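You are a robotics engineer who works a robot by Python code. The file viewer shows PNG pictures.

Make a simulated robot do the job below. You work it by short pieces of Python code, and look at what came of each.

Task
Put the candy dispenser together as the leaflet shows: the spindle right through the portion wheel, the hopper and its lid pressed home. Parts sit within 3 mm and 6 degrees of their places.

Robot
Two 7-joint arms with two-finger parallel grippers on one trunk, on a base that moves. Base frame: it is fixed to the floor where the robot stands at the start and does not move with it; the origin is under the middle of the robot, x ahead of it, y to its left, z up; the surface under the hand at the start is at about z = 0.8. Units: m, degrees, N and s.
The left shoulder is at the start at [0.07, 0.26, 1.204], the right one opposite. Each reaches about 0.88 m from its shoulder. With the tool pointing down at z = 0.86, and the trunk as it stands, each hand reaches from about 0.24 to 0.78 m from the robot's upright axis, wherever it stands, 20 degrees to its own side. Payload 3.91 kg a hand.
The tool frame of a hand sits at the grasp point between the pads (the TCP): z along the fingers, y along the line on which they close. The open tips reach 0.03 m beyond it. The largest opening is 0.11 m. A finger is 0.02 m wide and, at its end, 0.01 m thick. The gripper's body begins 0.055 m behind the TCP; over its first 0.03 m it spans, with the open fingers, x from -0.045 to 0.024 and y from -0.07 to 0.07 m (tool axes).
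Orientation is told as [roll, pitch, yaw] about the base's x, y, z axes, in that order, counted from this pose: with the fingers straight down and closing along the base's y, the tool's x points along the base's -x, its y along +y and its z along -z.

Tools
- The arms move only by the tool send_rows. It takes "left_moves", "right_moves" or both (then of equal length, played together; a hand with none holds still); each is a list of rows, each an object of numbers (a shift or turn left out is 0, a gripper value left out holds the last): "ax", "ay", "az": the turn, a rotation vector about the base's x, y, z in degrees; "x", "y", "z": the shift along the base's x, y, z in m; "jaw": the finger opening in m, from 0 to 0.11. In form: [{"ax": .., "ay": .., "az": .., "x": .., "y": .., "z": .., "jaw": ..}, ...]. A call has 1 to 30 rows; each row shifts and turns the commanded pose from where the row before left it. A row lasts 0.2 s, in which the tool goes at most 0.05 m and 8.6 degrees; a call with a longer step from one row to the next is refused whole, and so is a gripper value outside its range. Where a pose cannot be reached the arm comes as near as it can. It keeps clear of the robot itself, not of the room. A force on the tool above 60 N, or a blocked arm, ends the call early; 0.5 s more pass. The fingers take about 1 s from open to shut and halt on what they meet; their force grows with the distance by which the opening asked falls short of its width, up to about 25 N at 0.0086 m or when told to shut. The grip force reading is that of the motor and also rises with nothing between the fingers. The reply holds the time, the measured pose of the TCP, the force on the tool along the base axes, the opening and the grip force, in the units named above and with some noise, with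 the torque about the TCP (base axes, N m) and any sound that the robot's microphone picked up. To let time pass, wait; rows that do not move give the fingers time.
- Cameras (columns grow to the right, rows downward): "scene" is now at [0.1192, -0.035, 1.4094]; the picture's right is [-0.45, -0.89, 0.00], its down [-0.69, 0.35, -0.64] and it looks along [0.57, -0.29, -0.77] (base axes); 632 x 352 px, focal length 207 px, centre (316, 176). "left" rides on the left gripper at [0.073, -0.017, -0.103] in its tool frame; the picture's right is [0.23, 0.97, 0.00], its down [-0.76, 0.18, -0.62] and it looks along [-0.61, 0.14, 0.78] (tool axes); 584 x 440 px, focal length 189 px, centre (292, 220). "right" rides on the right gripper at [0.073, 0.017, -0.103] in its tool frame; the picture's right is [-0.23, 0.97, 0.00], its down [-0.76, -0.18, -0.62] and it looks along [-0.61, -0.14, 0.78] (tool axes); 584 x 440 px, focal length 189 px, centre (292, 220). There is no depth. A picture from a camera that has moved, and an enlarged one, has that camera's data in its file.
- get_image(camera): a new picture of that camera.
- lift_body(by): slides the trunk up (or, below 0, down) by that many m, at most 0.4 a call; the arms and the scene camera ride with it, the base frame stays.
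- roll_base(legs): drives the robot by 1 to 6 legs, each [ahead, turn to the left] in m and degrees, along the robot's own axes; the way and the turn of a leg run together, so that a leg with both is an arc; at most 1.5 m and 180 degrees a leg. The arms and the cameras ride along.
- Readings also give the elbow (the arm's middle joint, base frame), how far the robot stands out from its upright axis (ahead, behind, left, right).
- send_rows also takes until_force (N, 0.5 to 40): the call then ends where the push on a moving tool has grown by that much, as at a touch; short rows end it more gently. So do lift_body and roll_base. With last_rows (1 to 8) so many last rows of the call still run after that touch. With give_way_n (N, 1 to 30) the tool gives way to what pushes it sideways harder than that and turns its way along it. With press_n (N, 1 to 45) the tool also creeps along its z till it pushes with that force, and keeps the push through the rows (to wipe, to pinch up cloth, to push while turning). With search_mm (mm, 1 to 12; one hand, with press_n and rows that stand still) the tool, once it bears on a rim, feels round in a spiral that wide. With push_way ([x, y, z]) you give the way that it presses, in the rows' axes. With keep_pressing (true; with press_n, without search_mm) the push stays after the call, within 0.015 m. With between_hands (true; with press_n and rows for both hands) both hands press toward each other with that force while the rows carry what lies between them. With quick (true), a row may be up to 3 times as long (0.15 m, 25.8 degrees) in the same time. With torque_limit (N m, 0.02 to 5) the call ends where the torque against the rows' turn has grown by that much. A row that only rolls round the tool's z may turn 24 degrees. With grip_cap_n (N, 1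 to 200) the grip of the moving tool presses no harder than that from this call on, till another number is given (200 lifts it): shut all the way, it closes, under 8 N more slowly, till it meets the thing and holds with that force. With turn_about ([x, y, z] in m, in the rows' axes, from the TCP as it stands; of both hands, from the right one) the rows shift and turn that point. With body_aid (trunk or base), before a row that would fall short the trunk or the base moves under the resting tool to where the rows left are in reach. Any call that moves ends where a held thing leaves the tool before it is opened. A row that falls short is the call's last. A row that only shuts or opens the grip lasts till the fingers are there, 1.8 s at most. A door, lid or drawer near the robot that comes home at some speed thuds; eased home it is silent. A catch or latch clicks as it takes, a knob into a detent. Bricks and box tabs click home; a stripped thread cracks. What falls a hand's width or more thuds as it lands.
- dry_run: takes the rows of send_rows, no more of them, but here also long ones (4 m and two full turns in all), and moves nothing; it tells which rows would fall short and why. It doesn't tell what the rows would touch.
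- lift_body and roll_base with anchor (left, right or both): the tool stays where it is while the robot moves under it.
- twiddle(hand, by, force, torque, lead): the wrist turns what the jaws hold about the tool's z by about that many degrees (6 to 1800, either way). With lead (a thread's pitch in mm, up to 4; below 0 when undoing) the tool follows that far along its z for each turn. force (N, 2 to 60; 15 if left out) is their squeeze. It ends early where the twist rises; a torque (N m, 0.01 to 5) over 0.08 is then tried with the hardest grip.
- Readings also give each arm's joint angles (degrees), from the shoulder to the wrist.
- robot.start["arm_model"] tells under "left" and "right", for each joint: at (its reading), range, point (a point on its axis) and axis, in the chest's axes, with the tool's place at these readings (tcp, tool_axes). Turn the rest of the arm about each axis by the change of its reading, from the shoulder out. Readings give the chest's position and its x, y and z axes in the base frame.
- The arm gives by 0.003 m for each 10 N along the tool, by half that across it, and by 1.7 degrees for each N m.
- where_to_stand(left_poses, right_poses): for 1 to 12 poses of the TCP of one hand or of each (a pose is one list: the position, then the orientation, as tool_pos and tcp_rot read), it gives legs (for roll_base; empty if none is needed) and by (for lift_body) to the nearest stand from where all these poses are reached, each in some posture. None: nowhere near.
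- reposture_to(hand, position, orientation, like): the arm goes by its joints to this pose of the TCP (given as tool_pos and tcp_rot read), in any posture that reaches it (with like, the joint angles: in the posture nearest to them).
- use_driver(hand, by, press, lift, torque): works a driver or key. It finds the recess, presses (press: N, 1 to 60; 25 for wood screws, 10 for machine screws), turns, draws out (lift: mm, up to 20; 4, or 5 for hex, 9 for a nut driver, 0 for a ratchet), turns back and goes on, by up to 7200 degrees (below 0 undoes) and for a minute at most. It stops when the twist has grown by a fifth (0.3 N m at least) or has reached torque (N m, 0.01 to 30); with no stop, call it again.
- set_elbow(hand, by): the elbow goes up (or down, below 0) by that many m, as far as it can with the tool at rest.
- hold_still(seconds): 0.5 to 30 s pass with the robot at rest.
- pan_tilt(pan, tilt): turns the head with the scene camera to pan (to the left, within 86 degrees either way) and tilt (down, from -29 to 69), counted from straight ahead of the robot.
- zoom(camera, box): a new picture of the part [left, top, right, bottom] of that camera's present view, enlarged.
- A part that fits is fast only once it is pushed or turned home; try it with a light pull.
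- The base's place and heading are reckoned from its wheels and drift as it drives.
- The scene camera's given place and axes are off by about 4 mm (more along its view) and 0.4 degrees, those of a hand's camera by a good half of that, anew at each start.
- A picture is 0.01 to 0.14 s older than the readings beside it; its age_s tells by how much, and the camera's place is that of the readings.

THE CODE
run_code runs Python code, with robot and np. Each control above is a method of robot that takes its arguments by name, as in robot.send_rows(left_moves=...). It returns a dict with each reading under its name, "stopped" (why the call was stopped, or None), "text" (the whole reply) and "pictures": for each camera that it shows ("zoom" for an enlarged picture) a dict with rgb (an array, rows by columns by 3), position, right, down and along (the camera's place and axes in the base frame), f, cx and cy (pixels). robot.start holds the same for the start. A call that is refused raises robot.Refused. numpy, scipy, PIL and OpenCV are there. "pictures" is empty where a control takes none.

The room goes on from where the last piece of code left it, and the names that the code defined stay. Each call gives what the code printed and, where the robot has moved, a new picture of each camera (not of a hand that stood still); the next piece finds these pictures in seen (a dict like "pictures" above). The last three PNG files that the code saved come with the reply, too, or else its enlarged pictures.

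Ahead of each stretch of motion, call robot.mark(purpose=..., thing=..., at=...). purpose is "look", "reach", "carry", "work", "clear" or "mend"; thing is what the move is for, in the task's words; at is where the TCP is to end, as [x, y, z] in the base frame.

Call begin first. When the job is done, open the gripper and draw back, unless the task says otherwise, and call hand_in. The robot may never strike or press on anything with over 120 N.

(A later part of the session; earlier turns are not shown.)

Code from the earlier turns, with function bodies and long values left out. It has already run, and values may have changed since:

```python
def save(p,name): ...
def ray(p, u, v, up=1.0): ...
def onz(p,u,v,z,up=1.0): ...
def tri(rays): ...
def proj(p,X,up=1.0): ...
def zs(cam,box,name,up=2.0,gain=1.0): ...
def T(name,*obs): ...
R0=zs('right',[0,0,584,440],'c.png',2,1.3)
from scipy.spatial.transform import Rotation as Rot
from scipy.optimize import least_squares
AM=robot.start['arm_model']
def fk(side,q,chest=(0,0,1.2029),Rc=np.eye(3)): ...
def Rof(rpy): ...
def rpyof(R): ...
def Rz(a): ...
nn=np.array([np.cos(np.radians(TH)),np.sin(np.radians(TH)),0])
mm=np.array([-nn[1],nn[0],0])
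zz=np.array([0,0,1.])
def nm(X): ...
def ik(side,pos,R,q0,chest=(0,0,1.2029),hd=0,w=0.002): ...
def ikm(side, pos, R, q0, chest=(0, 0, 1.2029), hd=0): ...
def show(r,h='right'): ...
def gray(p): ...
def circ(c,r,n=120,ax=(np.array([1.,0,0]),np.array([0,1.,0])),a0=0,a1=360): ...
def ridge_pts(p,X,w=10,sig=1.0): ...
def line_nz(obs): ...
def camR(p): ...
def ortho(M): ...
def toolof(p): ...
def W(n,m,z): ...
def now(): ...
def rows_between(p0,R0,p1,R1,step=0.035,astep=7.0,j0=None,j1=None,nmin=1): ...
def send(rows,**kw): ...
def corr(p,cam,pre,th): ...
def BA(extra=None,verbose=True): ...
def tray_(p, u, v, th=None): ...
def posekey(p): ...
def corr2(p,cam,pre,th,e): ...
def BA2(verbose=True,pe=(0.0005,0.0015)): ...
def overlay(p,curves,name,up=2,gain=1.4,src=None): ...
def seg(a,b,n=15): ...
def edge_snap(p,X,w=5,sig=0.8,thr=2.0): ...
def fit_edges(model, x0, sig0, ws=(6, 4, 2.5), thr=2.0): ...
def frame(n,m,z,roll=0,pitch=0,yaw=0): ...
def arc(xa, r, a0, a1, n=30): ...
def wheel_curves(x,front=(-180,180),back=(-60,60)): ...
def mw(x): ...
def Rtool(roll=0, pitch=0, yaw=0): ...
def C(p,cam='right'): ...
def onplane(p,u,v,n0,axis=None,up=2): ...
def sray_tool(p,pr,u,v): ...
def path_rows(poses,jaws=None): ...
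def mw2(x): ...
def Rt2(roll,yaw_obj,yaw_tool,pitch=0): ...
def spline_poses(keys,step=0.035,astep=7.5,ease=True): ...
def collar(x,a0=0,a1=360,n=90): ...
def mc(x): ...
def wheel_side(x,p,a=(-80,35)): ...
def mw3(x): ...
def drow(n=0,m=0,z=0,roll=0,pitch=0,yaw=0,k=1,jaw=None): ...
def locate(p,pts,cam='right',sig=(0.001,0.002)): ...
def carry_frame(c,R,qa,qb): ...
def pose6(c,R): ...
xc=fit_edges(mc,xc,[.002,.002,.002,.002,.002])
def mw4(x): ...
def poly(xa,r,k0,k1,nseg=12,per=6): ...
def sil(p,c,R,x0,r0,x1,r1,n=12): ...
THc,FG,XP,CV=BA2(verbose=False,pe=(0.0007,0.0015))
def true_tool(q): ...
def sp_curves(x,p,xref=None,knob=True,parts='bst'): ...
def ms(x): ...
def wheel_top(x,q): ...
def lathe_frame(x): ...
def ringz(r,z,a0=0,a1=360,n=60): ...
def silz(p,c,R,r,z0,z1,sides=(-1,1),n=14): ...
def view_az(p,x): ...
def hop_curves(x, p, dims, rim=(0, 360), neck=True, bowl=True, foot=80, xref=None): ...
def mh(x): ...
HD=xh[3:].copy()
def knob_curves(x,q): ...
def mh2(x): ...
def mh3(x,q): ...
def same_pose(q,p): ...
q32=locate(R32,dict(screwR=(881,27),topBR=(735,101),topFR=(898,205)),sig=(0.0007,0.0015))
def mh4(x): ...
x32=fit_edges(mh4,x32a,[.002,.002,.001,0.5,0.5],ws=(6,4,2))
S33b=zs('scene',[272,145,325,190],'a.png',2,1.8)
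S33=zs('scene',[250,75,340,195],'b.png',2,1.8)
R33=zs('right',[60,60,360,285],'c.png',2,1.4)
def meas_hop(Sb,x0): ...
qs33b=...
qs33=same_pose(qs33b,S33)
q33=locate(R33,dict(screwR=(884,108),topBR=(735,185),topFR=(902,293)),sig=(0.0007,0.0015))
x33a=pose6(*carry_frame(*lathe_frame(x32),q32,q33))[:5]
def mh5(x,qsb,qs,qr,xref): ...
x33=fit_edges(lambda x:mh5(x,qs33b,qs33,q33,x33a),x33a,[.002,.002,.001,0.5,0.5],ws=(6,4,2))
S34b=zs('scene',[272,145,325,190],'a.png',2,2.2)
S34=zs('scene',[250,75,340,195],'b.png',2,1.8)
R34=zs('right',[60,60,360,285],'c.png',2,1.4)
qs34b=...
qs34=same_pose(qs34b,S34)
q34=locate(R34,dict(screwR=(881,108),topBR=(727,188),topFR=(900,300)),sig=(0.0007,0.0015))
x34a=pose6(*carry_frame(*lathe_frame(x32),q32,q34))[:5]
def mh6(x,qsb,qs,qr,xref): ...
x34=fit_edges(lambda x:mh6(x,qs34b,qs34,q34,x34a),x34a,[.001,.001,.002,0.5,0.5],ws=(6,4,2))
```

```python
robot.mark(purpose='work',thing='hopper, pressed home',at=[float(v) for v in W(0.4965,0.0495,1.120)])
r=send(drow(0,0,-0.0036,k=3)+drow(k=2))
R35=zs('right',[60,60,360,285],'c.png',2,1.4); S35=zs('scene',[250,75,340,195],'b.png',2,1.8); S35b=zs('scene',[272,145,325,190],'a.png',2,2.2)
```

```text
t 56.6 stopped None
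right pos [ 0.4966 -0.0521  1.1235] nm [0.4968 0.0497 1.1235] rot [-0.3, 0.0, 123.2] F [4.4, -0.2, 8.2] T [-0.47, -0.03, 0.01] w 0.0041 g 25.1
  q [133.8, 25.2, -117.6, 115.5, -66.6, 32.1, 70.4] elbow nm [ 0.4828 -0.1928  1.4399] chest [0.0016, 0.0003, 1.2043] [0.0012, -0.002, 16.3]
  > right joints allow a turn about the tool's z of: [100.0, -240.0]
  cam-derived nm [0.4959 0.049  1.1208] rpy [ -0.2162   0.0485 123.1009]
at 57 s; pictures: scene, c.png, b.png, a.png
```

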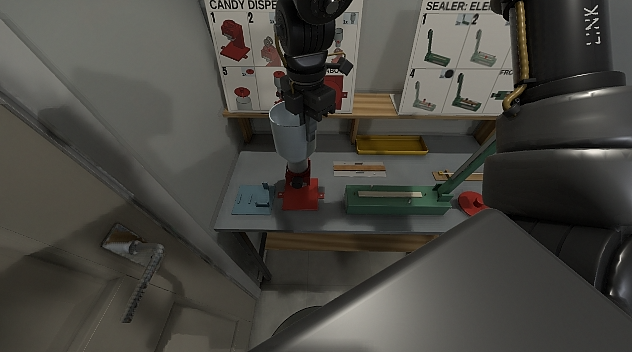

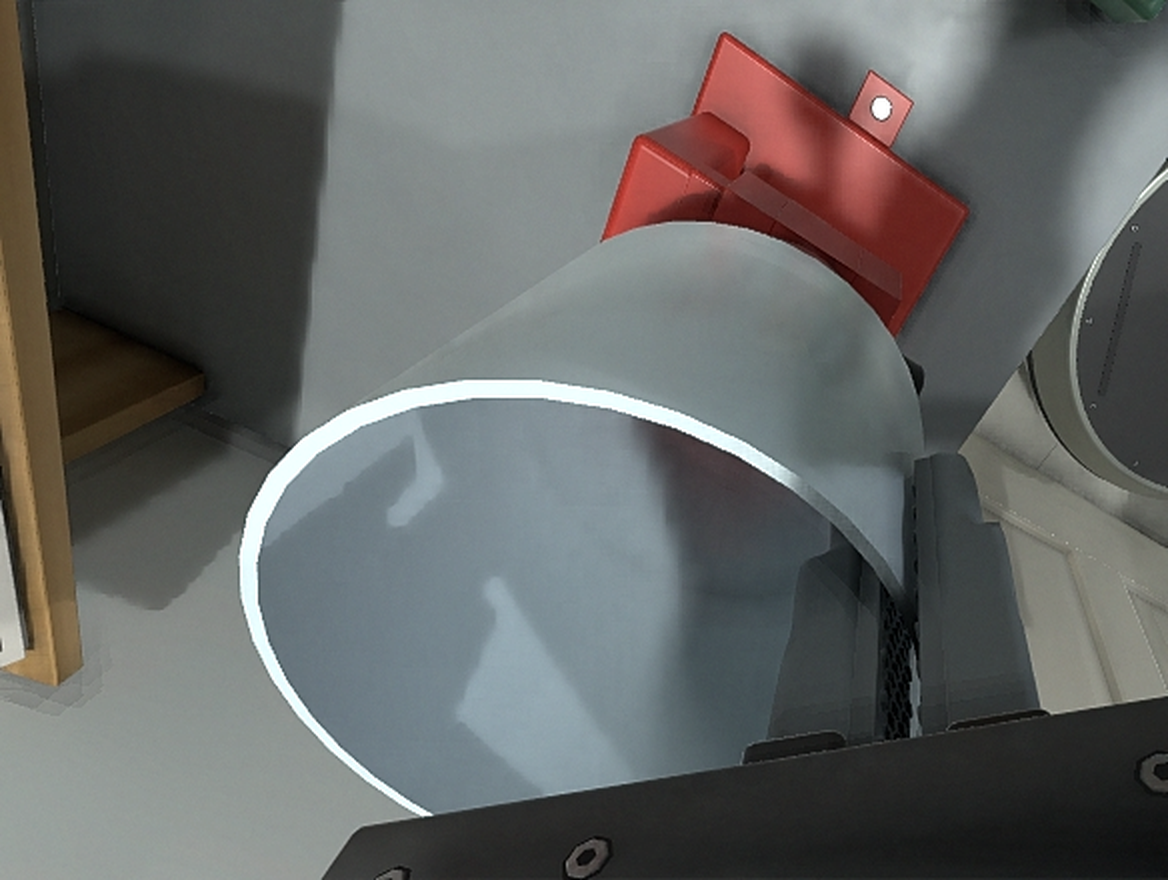

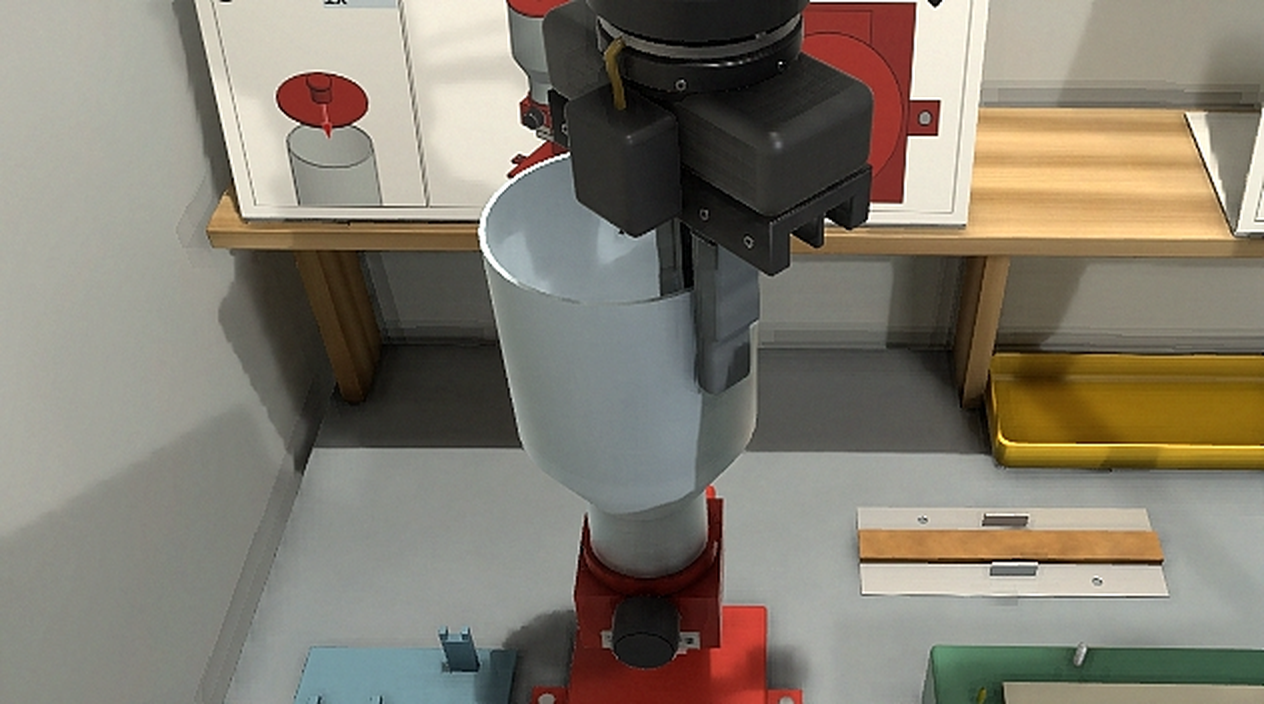

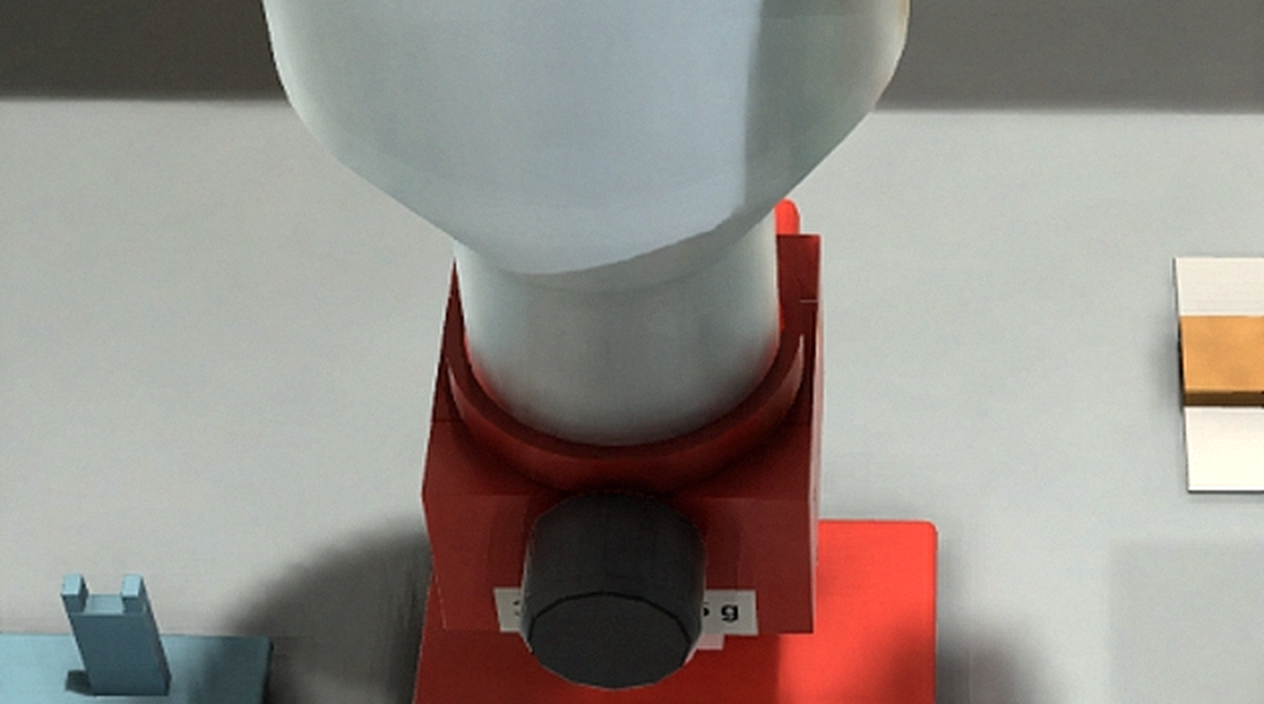

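```python
S36=zs('scene',[425,90,545,225],'a.png',2,1.6)
S37=zs('scene',[448,182,502,224],'b.png',2,1.8)
qS0=CV['S0']; qR0=corr(R0,'right',True,THc)
print('lever tip',nm(tri([ray(qS0,873,175,2),ray(qR0,120,572,2)])[0]),'handle top',nm(tri([ray(qS0,890,168,2),ray(qR0,75,580,2)])[0]),'handle low',nm(tri([ray(qS0,864,232,2),ray(qR0,192,478,2)])[0]),'hinge',nm(tri([ray(qS0,776,343,2),ray(qR0,388,358,2)])[0]))
print('lid knob',nm(tri([ray(qS0,842,347,2),ray(CV['R2'],606,360,2)])[0]))
d=robot.dry_run(right_moves=drow(z=0.01)); print(d.keys())
```

```text
lever tip [ 0.4774 -0.3762  1.1826] handle top [ 0.4744 -0.3916  1.1895] handle low [ 0.4864 -0.4123  1.0978] hinge [ 0.4817 -0.3408  0.909 ]
lid knob [ 0.5031 -0.5176  0.8221]
dict_keys(['stopped', 'text', 'every row is in reach', 'pictures'])
at 57 s; pictures: scene, a.png, b.png
```

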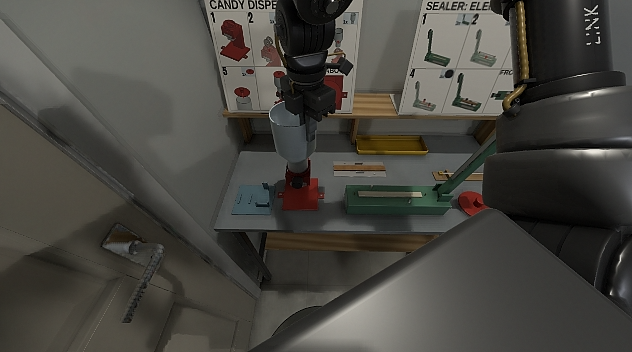

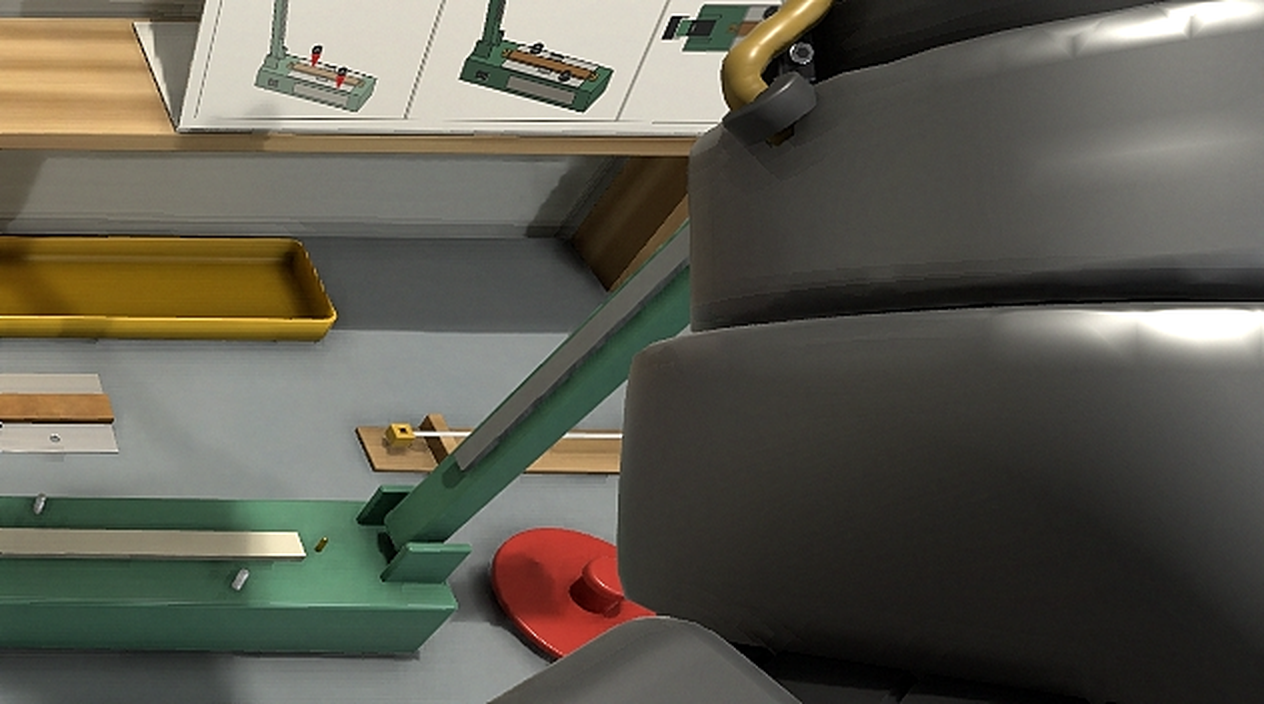

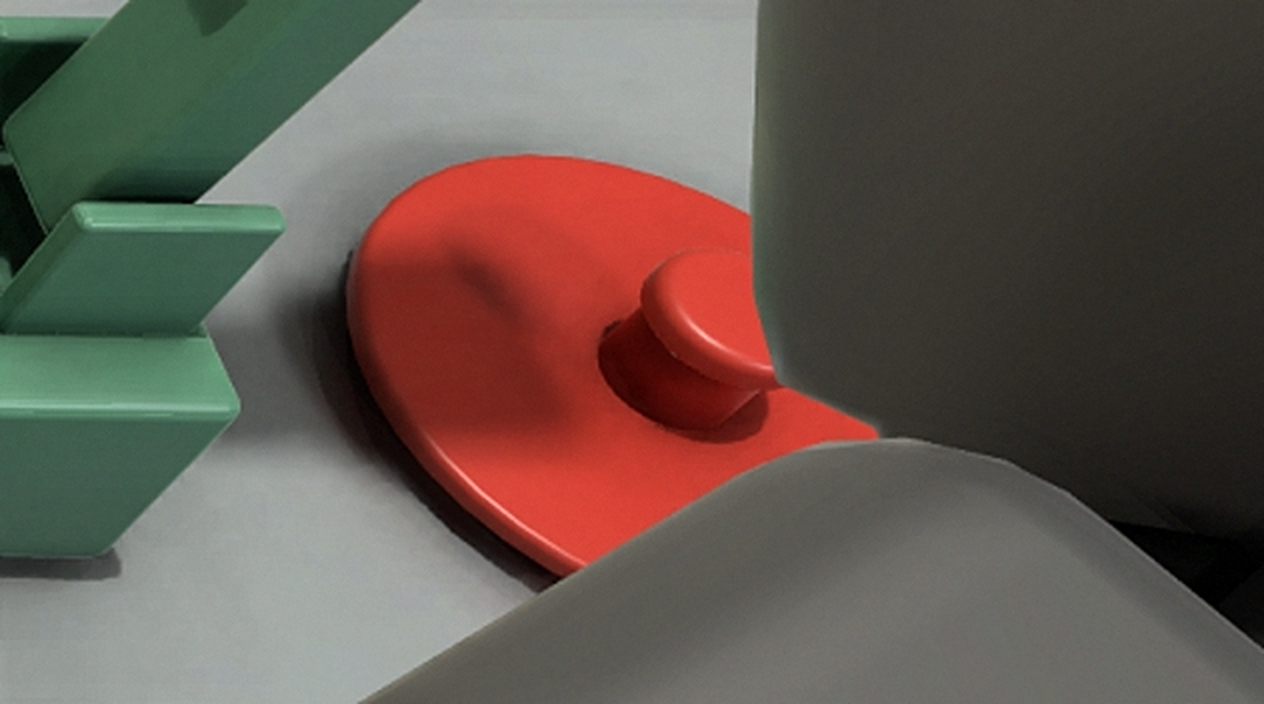

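```python
qS36=C(S36,'scene'); qS37=C(S37,'scene')
print('sealer front foot',nm(onz(qS36,420,652,0.8,2)),nm(onz(CV['R2'],988,193,0.8,2)))
n_f=nm(onz(qS36,420,652,0.8,2))[0]
tp=nm(onplane(qS36,457,603,n_f)); print('top front corner',tp); bk=nm(onz(qS36,200,500,tp[2],2)); print('top back',bk)
nl=(n_f+bk[0])/2
for nme,a,b in (('lever tip',(873,175),(120,572)),('handle top',(890,168),(75,580)),('handle low',(864,232),(192,478))):
    print(nme,nm(onplane(qS0,*a,nl)),nm(onplane(qR0,*b,nl)))
def lid_curves(x,q,disc=(0,360),cap=(0,360)):
    c=W(x[0],x[1],0); return [circ(c+zz*x[2],x[3],70,(nn,mm),*disc),circ(c+zz*x[4],x[5],40,(nn,mm),*cap)]
xl0=np.array([0.496,-0.505,0.812,0.056,0.835,0.0135])
Q=np.array([nm(onz(CV['R2'],u,v,0.812,2)) for u,v in [(461,255),(520,170),(600,157),(720,200),(815,290),(845,385),(800,462),(730,482),(600,450),(500,360)]])
s=least_squares(lambda x:np.linalg.norm(Q[:,:2]-x[:2],axis=1)-x[2],[0.5,-0.5,0.055]); print(s.x,s.fun); xl0[:2]=s.x[:2]; xl0[3]=s.x[2]
o,d=ray(CV['R2'],610,360,2); print('knob cap z',[(z,nm(o+d*(z-o[2])/d[2])[:2]) for z in (0.83,0.835,0.84)])
overlay(CV['R2'],lid_curves(xl0,None),'a.png'); overlay(qS37,lid_curves(xl0,None),'b.png')
```

```text
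sealer front foot [ 0.4644 -0.3934  0.8   ] [ 0.4607 -0.39    0.8   ]
top front corner [ 0.4644 -0.3869  0.8592]
top back [ 0.5381 -0.2535  0.8592]
lever tip [ 0.5012 -0.4002  1.1694] [ 0.5012 -0.4115  1.1649]
handle top [ 0.5012 -0.4199  1.1751] [ 0.5012 -0.4348  1.1701]
handle low [ 0.5012 -0.4291  1.0871] [ 0.5012 -0.4353  1.0797]
[ 0.4983 -0.5067  0.0565] [-0.0004 -0.0019 -0.0004  0.0011  0.0017  0.     -0.002  -0.0012  0.0021
  0.001 ]
knob cap z [(0.83, array([ 0.5002, -0.5123])), (0.835, array([ 0.498, -0.508])), (0.84, array([ 0.4958, -0.5038]))]
at 57 s; pictures: a.png, b.png
```

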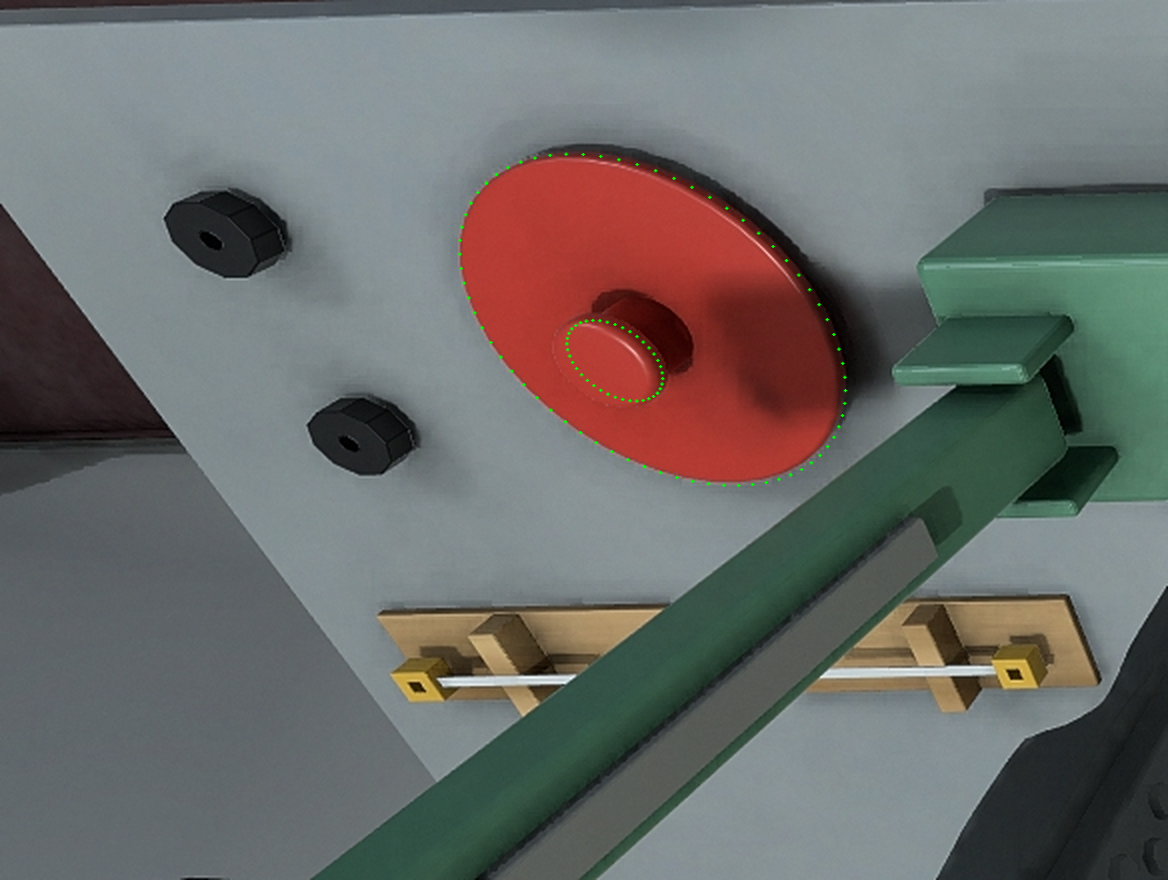

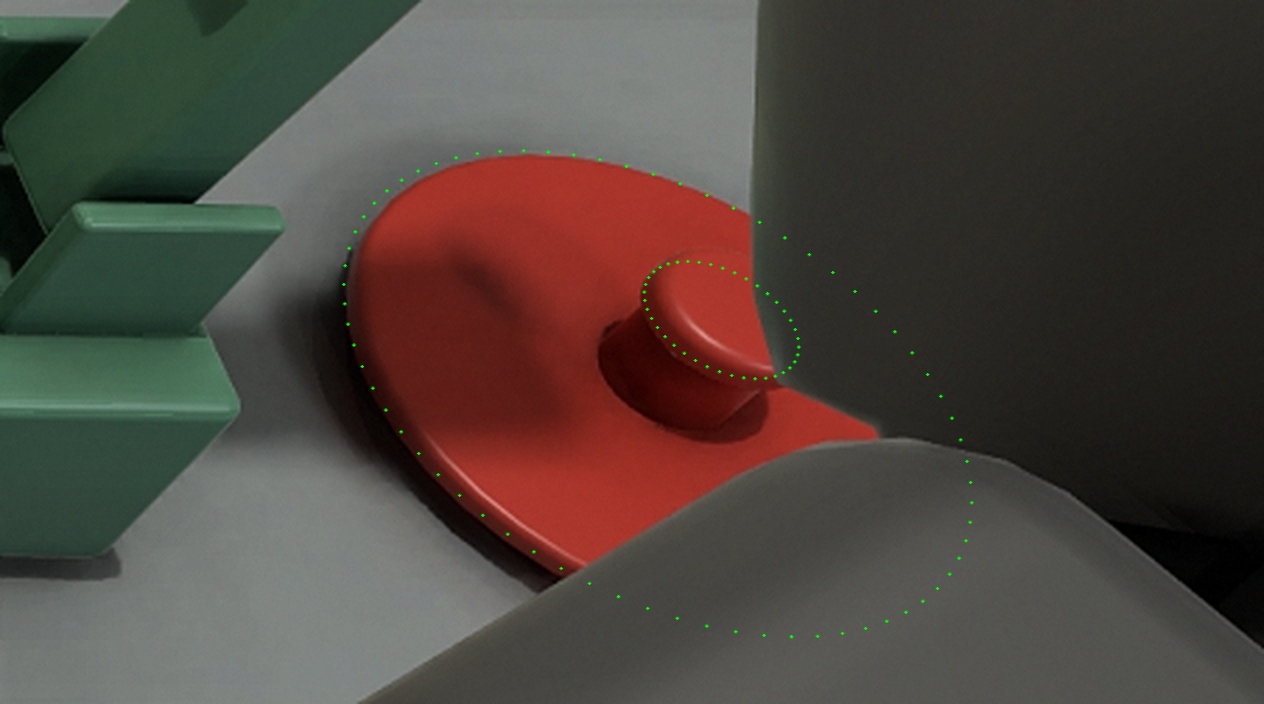

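```python
LID=np.array([0.498,-0.5067])
lever=np.vstack([seg(W(0.497,-0.375,0.87),W(0.497,-0.408,1.17),16),seg(W(0.497,-0.43,1.075),W(0.497,-0.435,1.175),8)])
def segd(P,a,b):
    d=b-a; t=np.clip((P-a)@d/(d@d),0,1); return np.min(np.linalg.norm(P-a-t[:,None]*d,axis=1))
def clear(q,hd,dz=0):
    t,R,P=fk('right',q,(0,0,1.204+dz),Rz(hd))
    return min(segd(lever,P[1],P[3])-0.065,segd(lever,P[3],P[5])-0.06,segd(lever,P[5],t-R[:,2]*0.06)-0.05)-0.012
def family(pos,R,hd,dz=0,n=14,seed=0):
    rng=np.random.default_rng(seed); out=[]
    for i in range(n):
        q0=np.array([rng.uniform(40,160),rng.uniform(0,80),rng.uniform(-145,-70),90,rng.uniform(-80,0),20,0.])
        q,e,ea=ik('right',pos,R,q0,(0,0,1.204+dz),hd)
        if e<0.001 and ea<0.3: out.append(q)
    return sorted(out,key=lambda q:q[2])
for lean in (20,):
  Rl=Rt2(lean,0,90); tip=W(LID[0],LID[1],0.821); pl=tip-Rl[:,2]*0.03; ph=W(0.534,0.086,0.821+0.335)-Rl[:,2]*0.03
  for hd,dz in ((16.3,0),(0,0),(-10,0),(-20,0),(-10,0.1)):
    print('lean',lean,'heading',hd,dz)
    F=family(pl,Rl,hd,dz)
    for q in (F[:1]+F[len(F)//2:len(F)//2+1]+F[-1:]): print('   lid',np.round(q),np.round(nm(fk('right',q,(0,0,1.204+dz),Rz(hd))[2][3]),2),round(clear(q,hd,dz),3))
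    q,e,ea=ikm('right',ph,Rl,np.array([130,20,-118,100,-60,30,90.]),(0,0,1.204+dz),hd); P=fk('right',q,(0,0,1.204+dz),Rz(hd))[2]
    tl=fk('left',[166.6,-6.0,-142.3,53.9,1.5,103.3,-143.3],(0,0,1.204+dz),Rz(hd))
    Lf=np.array([tl[0]+tl[1]@np.array([0,s*0.06,0.03]) for s in (-1,1)])
    print('   top',np.round(q),round(e*1000,1),np.round(nm(P[3]),2),'to left fingers',round(segd(Lf,P[3],P[5]),3))
```

```text
lean 20 heading 16.3 0
   lid [ 113.  111. -120.   81.  -81.   13.   -1.] [ 0.27 -0.56  1.15] 0.083
   lid [  90.  108. -112.   85.  -66.   22.    6.] [ 0.28 -0.56  1.19] 0.082
   lid [ 46. 106. -92.  89. -39.  31.  18.] [ 0.31 -0.55  1.26] 0.078
   top [ 137.   35. -117.  110.  -56.   31.  111.] 0.0 [ 0.48 -0.26  1.44] to left fingers 0.24
lean 20 heading 0 0
   lid [ 115.   80. -146.   84.  -53.   27.   18.] [ 0.28 -0.58  1.22] 0.084
   lid [  93.   82. -116.   82.  -62.   23.   13.] [ 0.27 -0.59  1.19] 0.085
   lid [ 62.  82. -78.  80. -70.  19.   9.] [ 0.27 -0.59  1.17] 0.085
   top [ 131.   14. -113.   93.  -51.   37.  103.] 0.0 [ 0.42 -0.24  1.44] to left fingers 0.167
lean 20 heading -10 0
   lid [ 103.   62. -137.   78.  -48.   31.   22.] [ 0.28 -0.58  1.22] 0.083
   lid [  90.   65. -115.   75.  -62.   26.   14.] [ 0.27 -0.58  1.19] 0.085
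   lid [ 73.  65. -83.  70. -77.  16.   6.] [ 0.27 -0.58  1.15] 0.085
   top [ 129.    1. -111.   80.  -50.   43.   96.] 0.0 [ 0.38 -0.22  1.43] to left fingers 0.126
lean 20 heading -20 0
   lid [  96.   45. -131.   68.  -49.   36.   21.] [ 0.28 -0.56  1.21] 0.081
   lid [  89.   47. -114.   63.  -63.   30.   12.] [ 0.27 -0.56  1.19] 0.082
   lid [ 80.  47. -93.  57. -77.  20.   2.] [ 0.27 -0.56  1.15] 0.083
   top [ 129.  -13. -114.   66.  -46.   51.   92.] 0.0 [ 0.33 -0.2   1.42] to left fingers 0.096
lean 20 heading -10 0.1
   lid [  83.   57. -132.   67.  -37.   32.   22.] [ 0.31 -0.56  1.26] 0.079
   lid [  75.   59. -113.   64.  -50.   27.   12.] [ 0.3  -0.56  1.24] 0.08
   lid [ 64.  59. -89.  59. -64.  19.   2.] [ 0.29 -0.56  1.21] 0.081
   top [ 117.    2. -110.   86.  -50.   29.   96.] 0.0 [ 0.42 -0.23  1.47] to left fingers 0.201
at 57 s; pictures: none, as the robot has not moved
```

```python
Rl=Rt2(20,0,90); 
def lidpose(n,m,z,R=Rl): return (W(n,m,z)-R[:,2]*0.03,R)   # by the fingertips' middle
p0,Rc0=now(); q_now=np.array(r['right_joint angles'],float)
def sim(poses,q,hd=16.3,w=0.01):
    rg=np.array(AM['right']['range']); out=[]
    for pos,R in poses:
        q0=q.copy()
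        def f(x):
            t,Rt,p=fk('right',x,(0,0,1.204),Rz(hd)); mg=np.minimum(x-rg[:,0],rg[:,1]-x)
            return np.r_[(t-pos)*30,Rot.from_matrix(Rt@R.T).as_rotvec()*6,w*np.exp(-mg/12),0.02*np.radians(x-q0)]
        s=least_squares(f,np.clip(q,rg[:,0]+.01,rg[:,1]-.01),bounds=(rg[:,0],rg[:,1])); q=s.x
        out.append((q,np.linalg.norm(s.fun[:3])/30,clear(q,hd),nm(fk('right',q,(0,0,1.204),Rz(hd))[2][3])))
    return out
up=(p0+zz*0.06,Rc0)
A=[up,lidpose(0.49,-0.08,1.19,Rt2(5,0,120)),lidpose(0.49,-0.30,1.23,Rt2(14,0,100)),lidpose(0.49,-0.48,1.21),lidpose(0.495,-0.545,1.08),lidpose(0.498,-0.53,0.93),lidpose(0.498,-0.515,0.86)]
B=[up,lidpose(0.45,-0.08,1.14,Rt2(5,0,120)),lidpose(0.385,-0.27,1.04,Rt2(14,0,100)),lidpose(0.385,-0.42,0.96),lidpose(0.44,-0.51,0.90),lidpose(0.498,-0.515,0.86)]
for nme,K in (('over',A),('front',B)):
    ps=spline_poses(K,step=0.048); print(nme,len(ps))
    for (q,e,cl,el),(p,R) in list(zip(sim(ps,q_now),ps))[::2]: print('  ',np.round(nm(p),2),np.round(q),round(e*1000,1),round(cl,3),np.round(el,2))
    print(robot.dry_run(right_moves=path_rows([(p0,Rc0)]+ps)+drow(0,0.008,-0.04))['text'])
```

```text
over 22
   [0.5  0.05 1.18] [ 141.   24. -119.  111.  -68.   41.   66.] 0.0 0.246 [ 0.45 -0.2   1.47]
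   [ 0.49 -0.02  1.2 ] [ 149.   34. -122.  119.  -69.   43.   71.] 0.0 0.227 [ 0.43 -0.28  1.48]
   [ 0.49 -0.11  1.23] [ 161.   46. -127.  123.  -75.   47.   70.] 0.0 0.205 [ 0.4  -0.37  1.46]
   [ 0.49 -0.2   1.24] [ 170.   55. -135.  121.  -84.   49.   63.] 23.7 0.19 [ 0.38 -0.43  1.43]
   [ 0.49 -0.29  1.26] [ 170.   54. -147.  113.  -84.   49.   58.] 100.0 0.161 [ 0.38 -0.43  1.43]
   [ 0.49 -0.38  1.26] [ 170.   60. -147.  109.  -84.   45.   59.] 185.2 0.145 [ 0.39 -0.45  1.4 ]
   [ 0.49 -0.47  1.25] [ 170.   71. -147.   88.  -84.   37.   43.] 252.0 0.1 [ 0.39 -0.49  1.33]
   [ 0.49 -0.53  1.18] [ 140.   76. -147.   28.  -84.   36.  -18.] 245.1 0.041 [ 0.43 -0.48  1.27]
   [ 0.5  -0.56  1.09] [ 29. 110. -81.  51.  84. 115. 131.] 28.8 0.113 [ 0.32 -0.54  1.29]
   [ 0.5  -0.55  1.  ] [-33. 128. -87.  87.  59.  43.  66.] 0.0 0.063 [ 0.43 -0.42  1.38]
   [ 0.5  -0.53  0.91] [-43. 122. -74.  90.  50.  35.  60.] 0.0 0.016 [ 0.45 -0.44  1.33]
right hand would fall short: row 7, 8, 9, 10, 11, 12, 13, 14, 15, 16, 17, 18, 19, 20, 21, 22, 23 (row 7: joint 1, 5 at its end (1 is at the shoulder); short by 0.026 m and 3.0 degrees; another posture of the arm reaches the last pose; with body_aid the robot looks for a place from which the rows are in reach)
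front 18
   [0.5  0.05 1.18] [ 141.   24. -119.  111.  -68.   41.   66.] 0.0 0.246 [ 0.45 -0.2   1.47]
   [ 0.47 -0.02  1.18] [ 147.   35. -119.  124.  -67.   40.   77.] 0.0 0.22 [ 0.44 -0.28  1.47]
   [ 0.44 -0.1   1.16] [ 155.   51. -120.  140.  -68.   40.   88.] 0.0 0.179 [ 0.42 -0.38  1.43]
   [ 0.41 -0.18  1.13] [ 170.   65. -138.  144.  -72.   42.   83.] 19.6 0.136 [ 0.39 -0.47  1.38]
   [ 0.39 -0.26  1.08] [ 170.   77. -145.  144.  -84.   39.   79.] 47.9 0.064 [ 0.39 -0.5   1.3 ]
   [ 0.38 -0.34  1.04] [ 158.   79. -147.  144.  -84.   29.   81.] 103.3 0.022 [ 0.41 -0.5   1.28]
   [ 0.38 -0.42  0.99] [ 137.   85. -147.  144.  -84.    4.   82.] 153.6 -0.0 [ 0.41 -0.5   1.22]
   [ 0.41 -0.5   0.95] [ 77. 125. -88. 109. -75.  24.  14.] 0.0 0.072 [ 0.17 -0.57  1.25]
   [ 0.48 -0.53  0.9 ] [ 72. 113. -95.  90. -66.  27.   8.] 0.0 0.089 [ 0.26 -0.57  1.24]
right hand would fall short: row 6, 7, 8, 9, 10, 11, 12, 13, 14, 15, 16, 17, 18, 19 (row 6: joint 4 at its end (1 is at the shoulder); short by 0.018 m and 2.0 degrees; another posture of the arm reaches the last pose; with body_aid the robot looks for a place from which the rows are in reach)
at 57 s; pictures: scene
```

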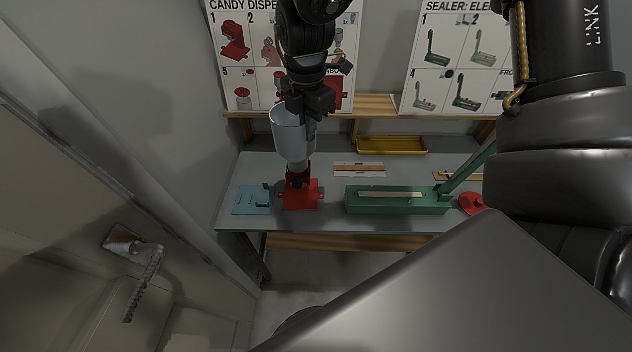

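```python
def sim(poses,q,hd,dz,w=0.01):
    rg=np.array(AM['right']['range']); out=[]; ch=(0,0,1.204+dz)
    tl=fk('left',[166.6,-6.0,-142.3,53.9,1.5,103.3,-143.3],ch,Rz(hd)); Lf=np.array([tl[0]+tl[1]@np.array([0,s*0.06,0.03]) for s in (-1,1)])
    for pos,R in poses:
        q0=q.copy()
        def f(x):
            t,Rt,p=fk('right',x,ch,Rz(hd)); mg=np.minimum(x-rg[:,0],rg[:,1]-x)
            return np.r_[(t-pos)*30,Rot.from_matrix(Rt@R.T).as_rotvec()*6,w*np.exp(-mg/12),0.02*np.radians(x-q0)]
        s=least_squares(f,np.clip(q,rg[:,0]+.01,rg[:,1]-.01),bounds=(rg[:,0],rg[:,1])); q=s.x; P=fk('right',q,ch,Rz(hd))[2]
        out.append((q,np.linalg.norm(s.fun[:3])/30,clear(q,hd,dz),segd(Lf,P[3],P[5]),np.minimum(q-rg[:,0],rg[:,1]-q).min()))
    return out
Rl=Rt2(13,0,90)
def lidpose(n,m,z,R=None):
    R=Rl if R is None else R
    return (W(n,m,z)-R[:,2]*0.03,R)
for hd,dz in ((-10,0.12),(-17,0.12),(-17,0.17),(-23,0.15)):
    Rb=Rz(hd-16.3); s0=(Rb@p0+zz*(dz+0.005),Rb@Rc0)
    K=[s0,lidpose(0.48,-0.40,1.24),lidpose(0.49,-0.52,1.19),lidpose(0.495,-0.55,1.07),lidpose(0.498,-0.53,0.93),lidpose(0.498,-0.507,0.82)]
    K2=[lidpose(0.498,-0.507,0.82),lidpose(0.495,-0.535,0.93),lidpose(0.48,-0.555,1.08),lidpose(0.47,-0.52,1.21),lidpose(0.47,-0.38,1.25),lidpose(0.51,-0.08,1.225),lidpose(0.534,0.086,1.18),lidpose(0.534,0.086,1.145)]
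    ps=spline_poses(K,step=0.048)+spline_poses(K2,step=0.048); S=sim(ps,q_now,hd,dz)
    print(hd,dz,'start',np.round(nm(s0[0]),2),'max err',round(max(s[1] for s in S)*1000,1),'lever',round(min(s[2] for s in S),3),'left',round(min(s[3] for s in S),3),'joint margin',round(min(s[4] for s in S)))
    i=len(spline_poses(K,step=0.048))-1; print('   lid',np.round(S[i][0]),'top',np.round(S[-1][0]),'worst',np.round(min(S,key=lambda s:s[4])[0]))
```

```text
-10 0.12 start [ 0.47 -0.18  1.25] max err 0.0 lever 0.056 left 0.159 joint margin 0
   lid [  79.   56. -124.   68.  -42.   21.   20.] top [ 118.   -4. -115.   82.  -51.   31.   96.] worst [ 146.   59. -147.   85.  -84.   38.   17.]
-17 0.12 start [ 0.44 -0.23  1.25] max err 0.0 lever 0.055 left 0.136 joint margin 4
   lid [  79.   44. -124.   60.  -45.   24.   19.] top [ 117.  -14. -114.   72.  -53.   35.   90.] worst [ 135.   49. -139.   79.  -80.   42.   16.]
-17 0.17 start [ 0.44 -0.23  1.3 ] max err 0.0 lever 0.051 left 0.17 joint margin 7
   lid [  71.   40. -123.   50.  -41.   28.   17.] top [ 110.  -14. -114.   72.  -53.   29.   89.] worst [ 128.   53. -134.   82.  -77.   36.   19.]
-23 0.15 start [ 0.41 -0.28  1.28] max err 0.0 lever 0.049 left 0.146 joint margin 0
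   lid [  74.   30. -125.   43.  -45.   32.   15.] top [ 112.  -22. -114.   62.  -54.   36.   83.] worst [ 115.  -23. -114.   61.  -54.   39.   84.]
at 57 s; pictures: none, as the robot has not moved
```

```python
robot.mark(purpose='clear',thing='hopper',at=[float(v) for v in p0+zz*0.155])
r=send(drow(0,0,0.005)+[dict(jaw=0.016)])
r=robot.lift_body(by=0.15); show(r)
R38=zs('right',[150,40,390,220],'a.png',2,1.4); S38=zs('scene',[255,130,345,230],'b.png',2,1.8)
```

```text
t 57.7 stopped None
right pos [ 0.4961 -0.0524  1.1232] nm [0.4964 0.0493 1.1232] rot [-0.5, -0.3, 123.3] F [0.1, 0.7, -0.4] T [0.01, -0.03, 0.01] w 0.0164 g 0.0
  q [133.9, 25.6, -117.3, 115.9, -66.4, 31.9, 70.7] elbow nm [ 0.484  -0.1957  1.4391] chest [0.0018, 0.0003, 1.2043] [0.0011, -0.002, 16.3]
  > right joints allow a turn about the tool's z of: [100.0, -240.0]
  cam-derived nm [0.497  0.0502 1.1219] rpy [ -0.5132  -0.3175 123.1671]
t 60.1 stopped None
right pos [ 0.4977 -0.0519  1.2741] nm [0.4979 0.0501 1.2741] rot [-0.5, -0.3, 123.3] F [-0.4, 0.5, 0.2] T [0.0, 0.0, 0.02] w 0.0164 g 0.0
  q [133.9, 25.6, -117.4, 115.9, -66.3, 31.8, 70.7] elbow nm [ 0.4818 -0.1966  1.5908] chest [0.0002, 0.0002, 1.3548] [0.0012, -0.002, 16.3]
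at 60 s; pictures: scene, right, left, a.png, b.png
```

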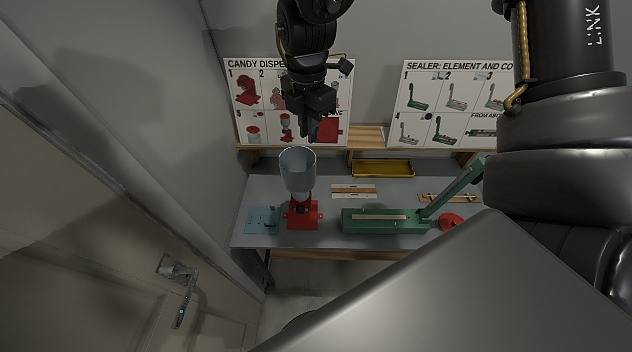

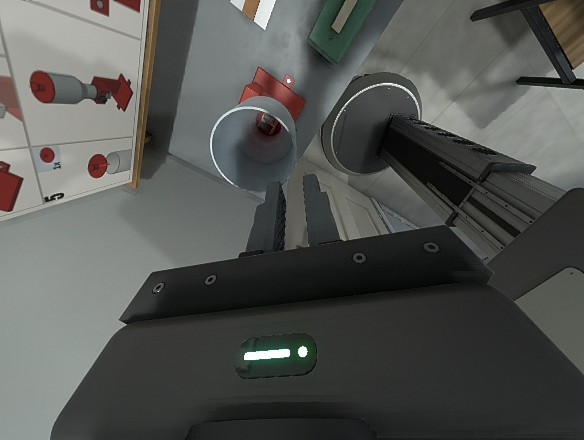

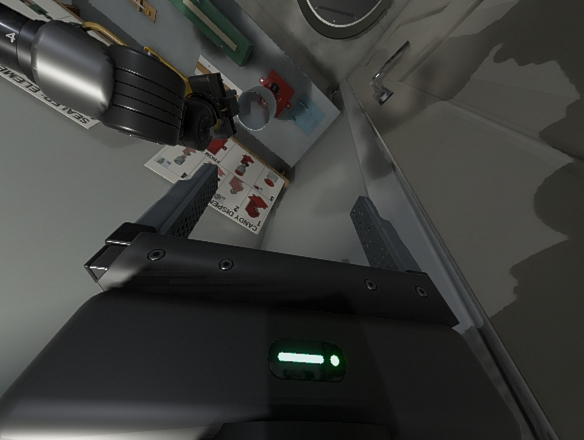

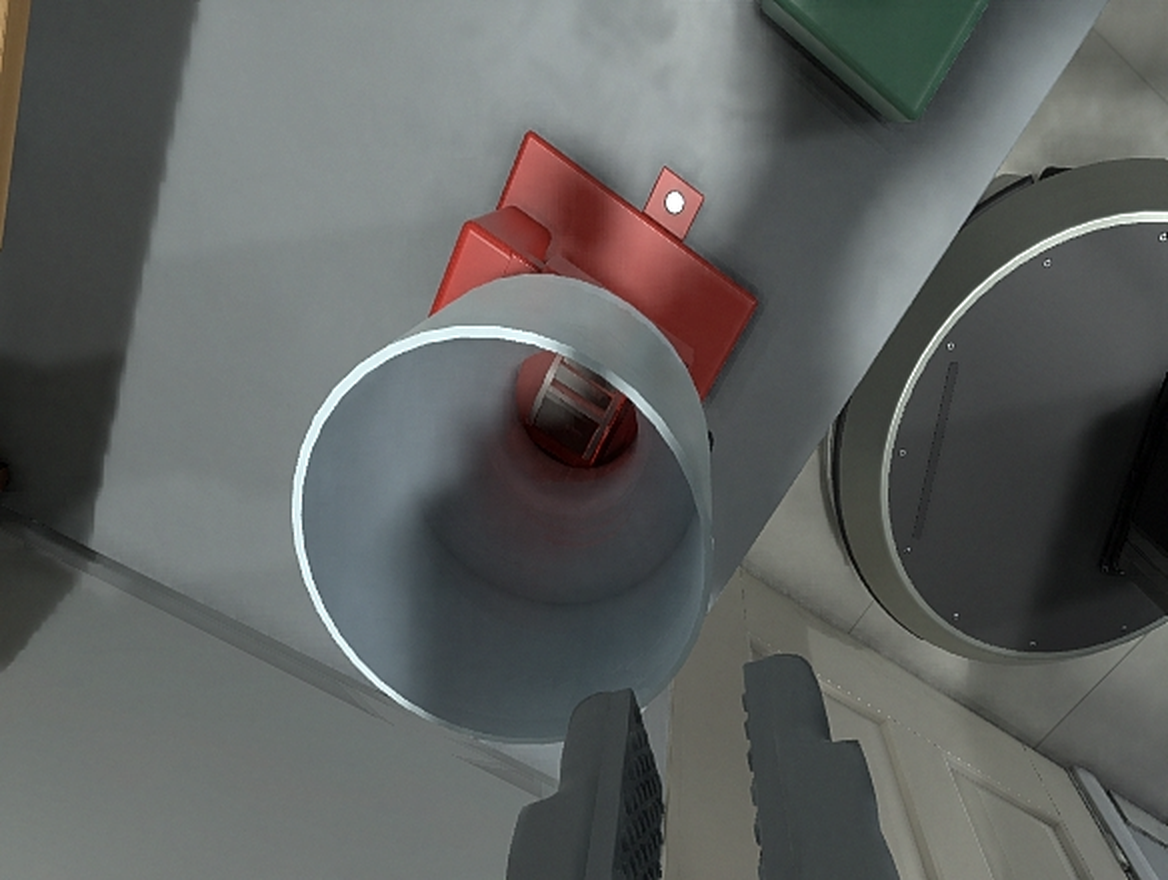

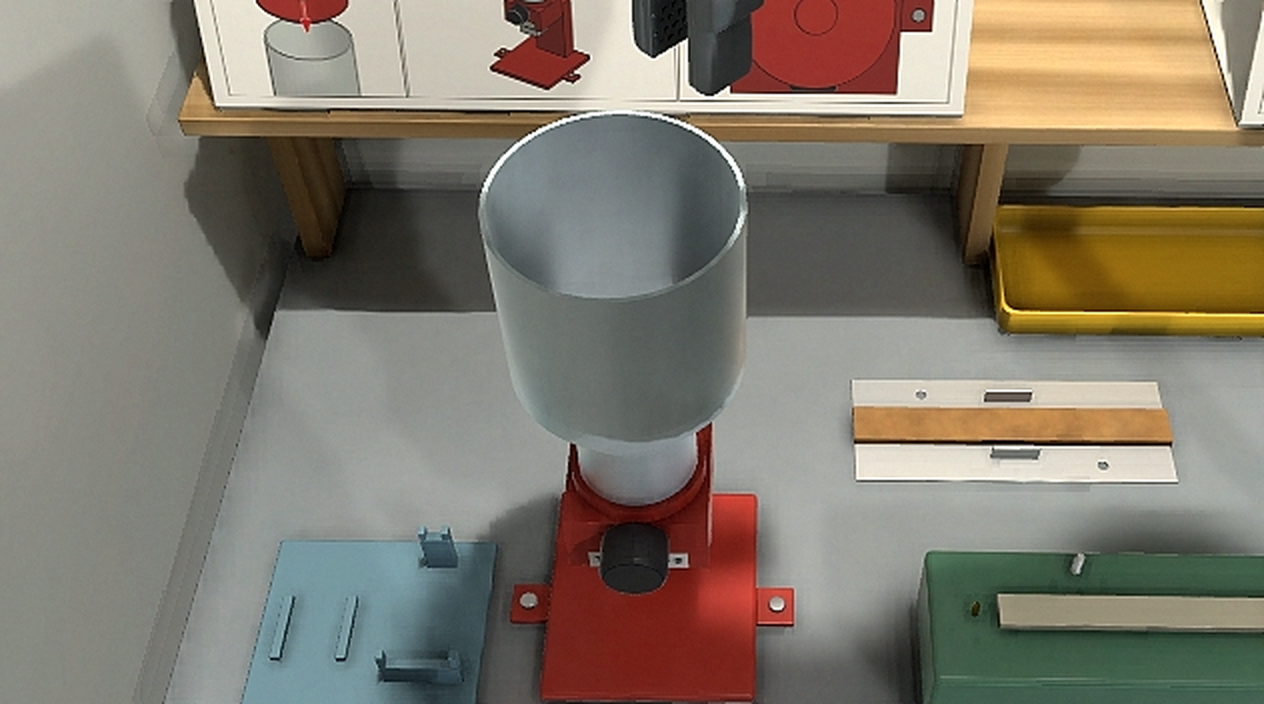

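```python
qs38=locate(S38,dict(screwL=(529,600),screwR=(777,604),trayBL=(282,541),trayBR=(496,544)),'scene',sig=(0.001,0.001))
q38=locate(R38,dict(screwR=(674,202)),sig=(0.0007,0.0015))
def mr(x):
    c=W(*x); return [(qs38,circ(c,rr_,70,(nn,mm))) for rr_ in HD[:2]]+[(q38,circ(c,rr_,70,(nn,mm),-130,70)) for rr_ in HD[:2]]
xrim=fit_edges(mr,[0.534,0.086,1.136],[.002,.002,.002],ws=(6,4,2)); print('rim',xrim)
robot.mark(purpose='reach',thing='lid',at=[float(v) for v in lidpose(0.498,-0.507,0.82)[0]])
r=robot.roll_base(legs=[[0,-32]]); show(r); show(r,'left')
```

```text
cam err [ 0.22 -0.12  0.1 ] [-0.   -0.01 -0.01] res [-0.6  0.8 -0.2  0.3 -0.  -1.1  1.2 -0.5]
cam err [-0.3  -0.2  -0.01] [-0.03  0.05  0.  ] res [ 0.9 -0. ]
n 282 median px 0.21936181729080664
rim [0.5335 0.086  1.1384]
t 62.5 stopped None
right pos [ 0.3944 -0.307   1.2741] nm [ 0.4485 -0.2206  1.2741] rot [-0.5, -0.3, 91.3] F [-0.2, 0.5, 0.4] T [0.02, 0.03, -0.03] w 0.0164 g 0.0
  q [133.9, 25.6, -117.3, 115.9, -66.4, 31.9, 70.7] elbow nm [ 0.3063 -0.4209  1.5865] chest [-0.0014, -0.0004, 1.355] [0.0002, -0.0009, -15.8]
t 62.5 stopped None
left pos [ 0.4068 -0.1032  1.6706] nm [ 0.4193 -0.0186  1.6706] rot [-7.5, -5.2, -17.7] F [0.1, -0.3, 0.2] T [0.01, -0.04, -0.03] w 0.11 g 0.1
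  q [166.5, -5.9, -142.2, 53.8, 2.2, 103.3, -142.7] elbow nm [0.195  0.1876 1.7102] chest [-0.0014, -0.0004, 1.355] [0.0002, -0.0009, -15.8]
at 62 s; pictures: scene, right, left
```

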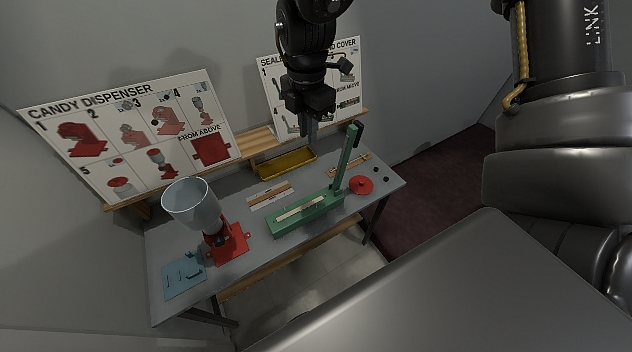

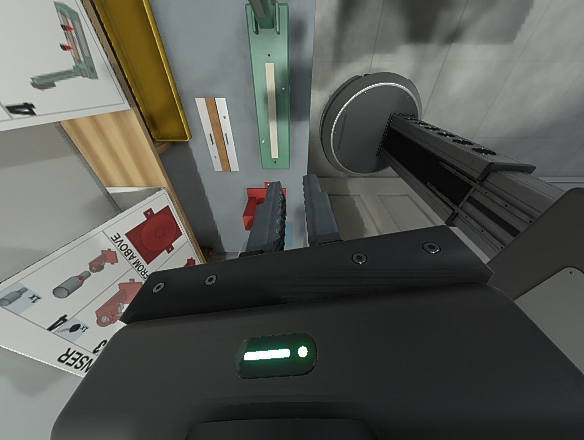

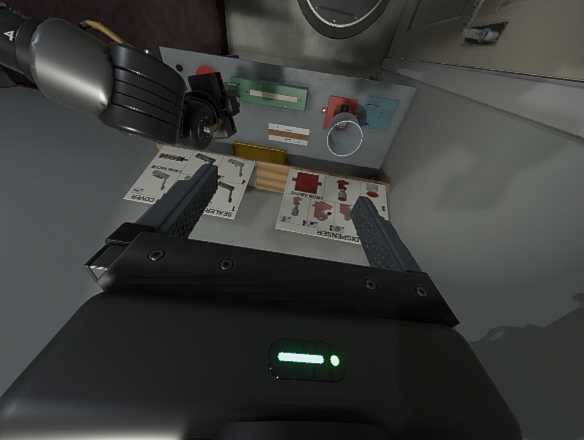

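```python
S39=zs('scene',[310,112,410,205],'a.png',2,1.7)
S40=zs('scene',[150,170,270,310],'b.png',2,1.7)
S41=zs('scene',[340,168,385,202],'c.png',2,1.8)
```

```text
at 62 s; pictures: a.png, b.png, c.png
```

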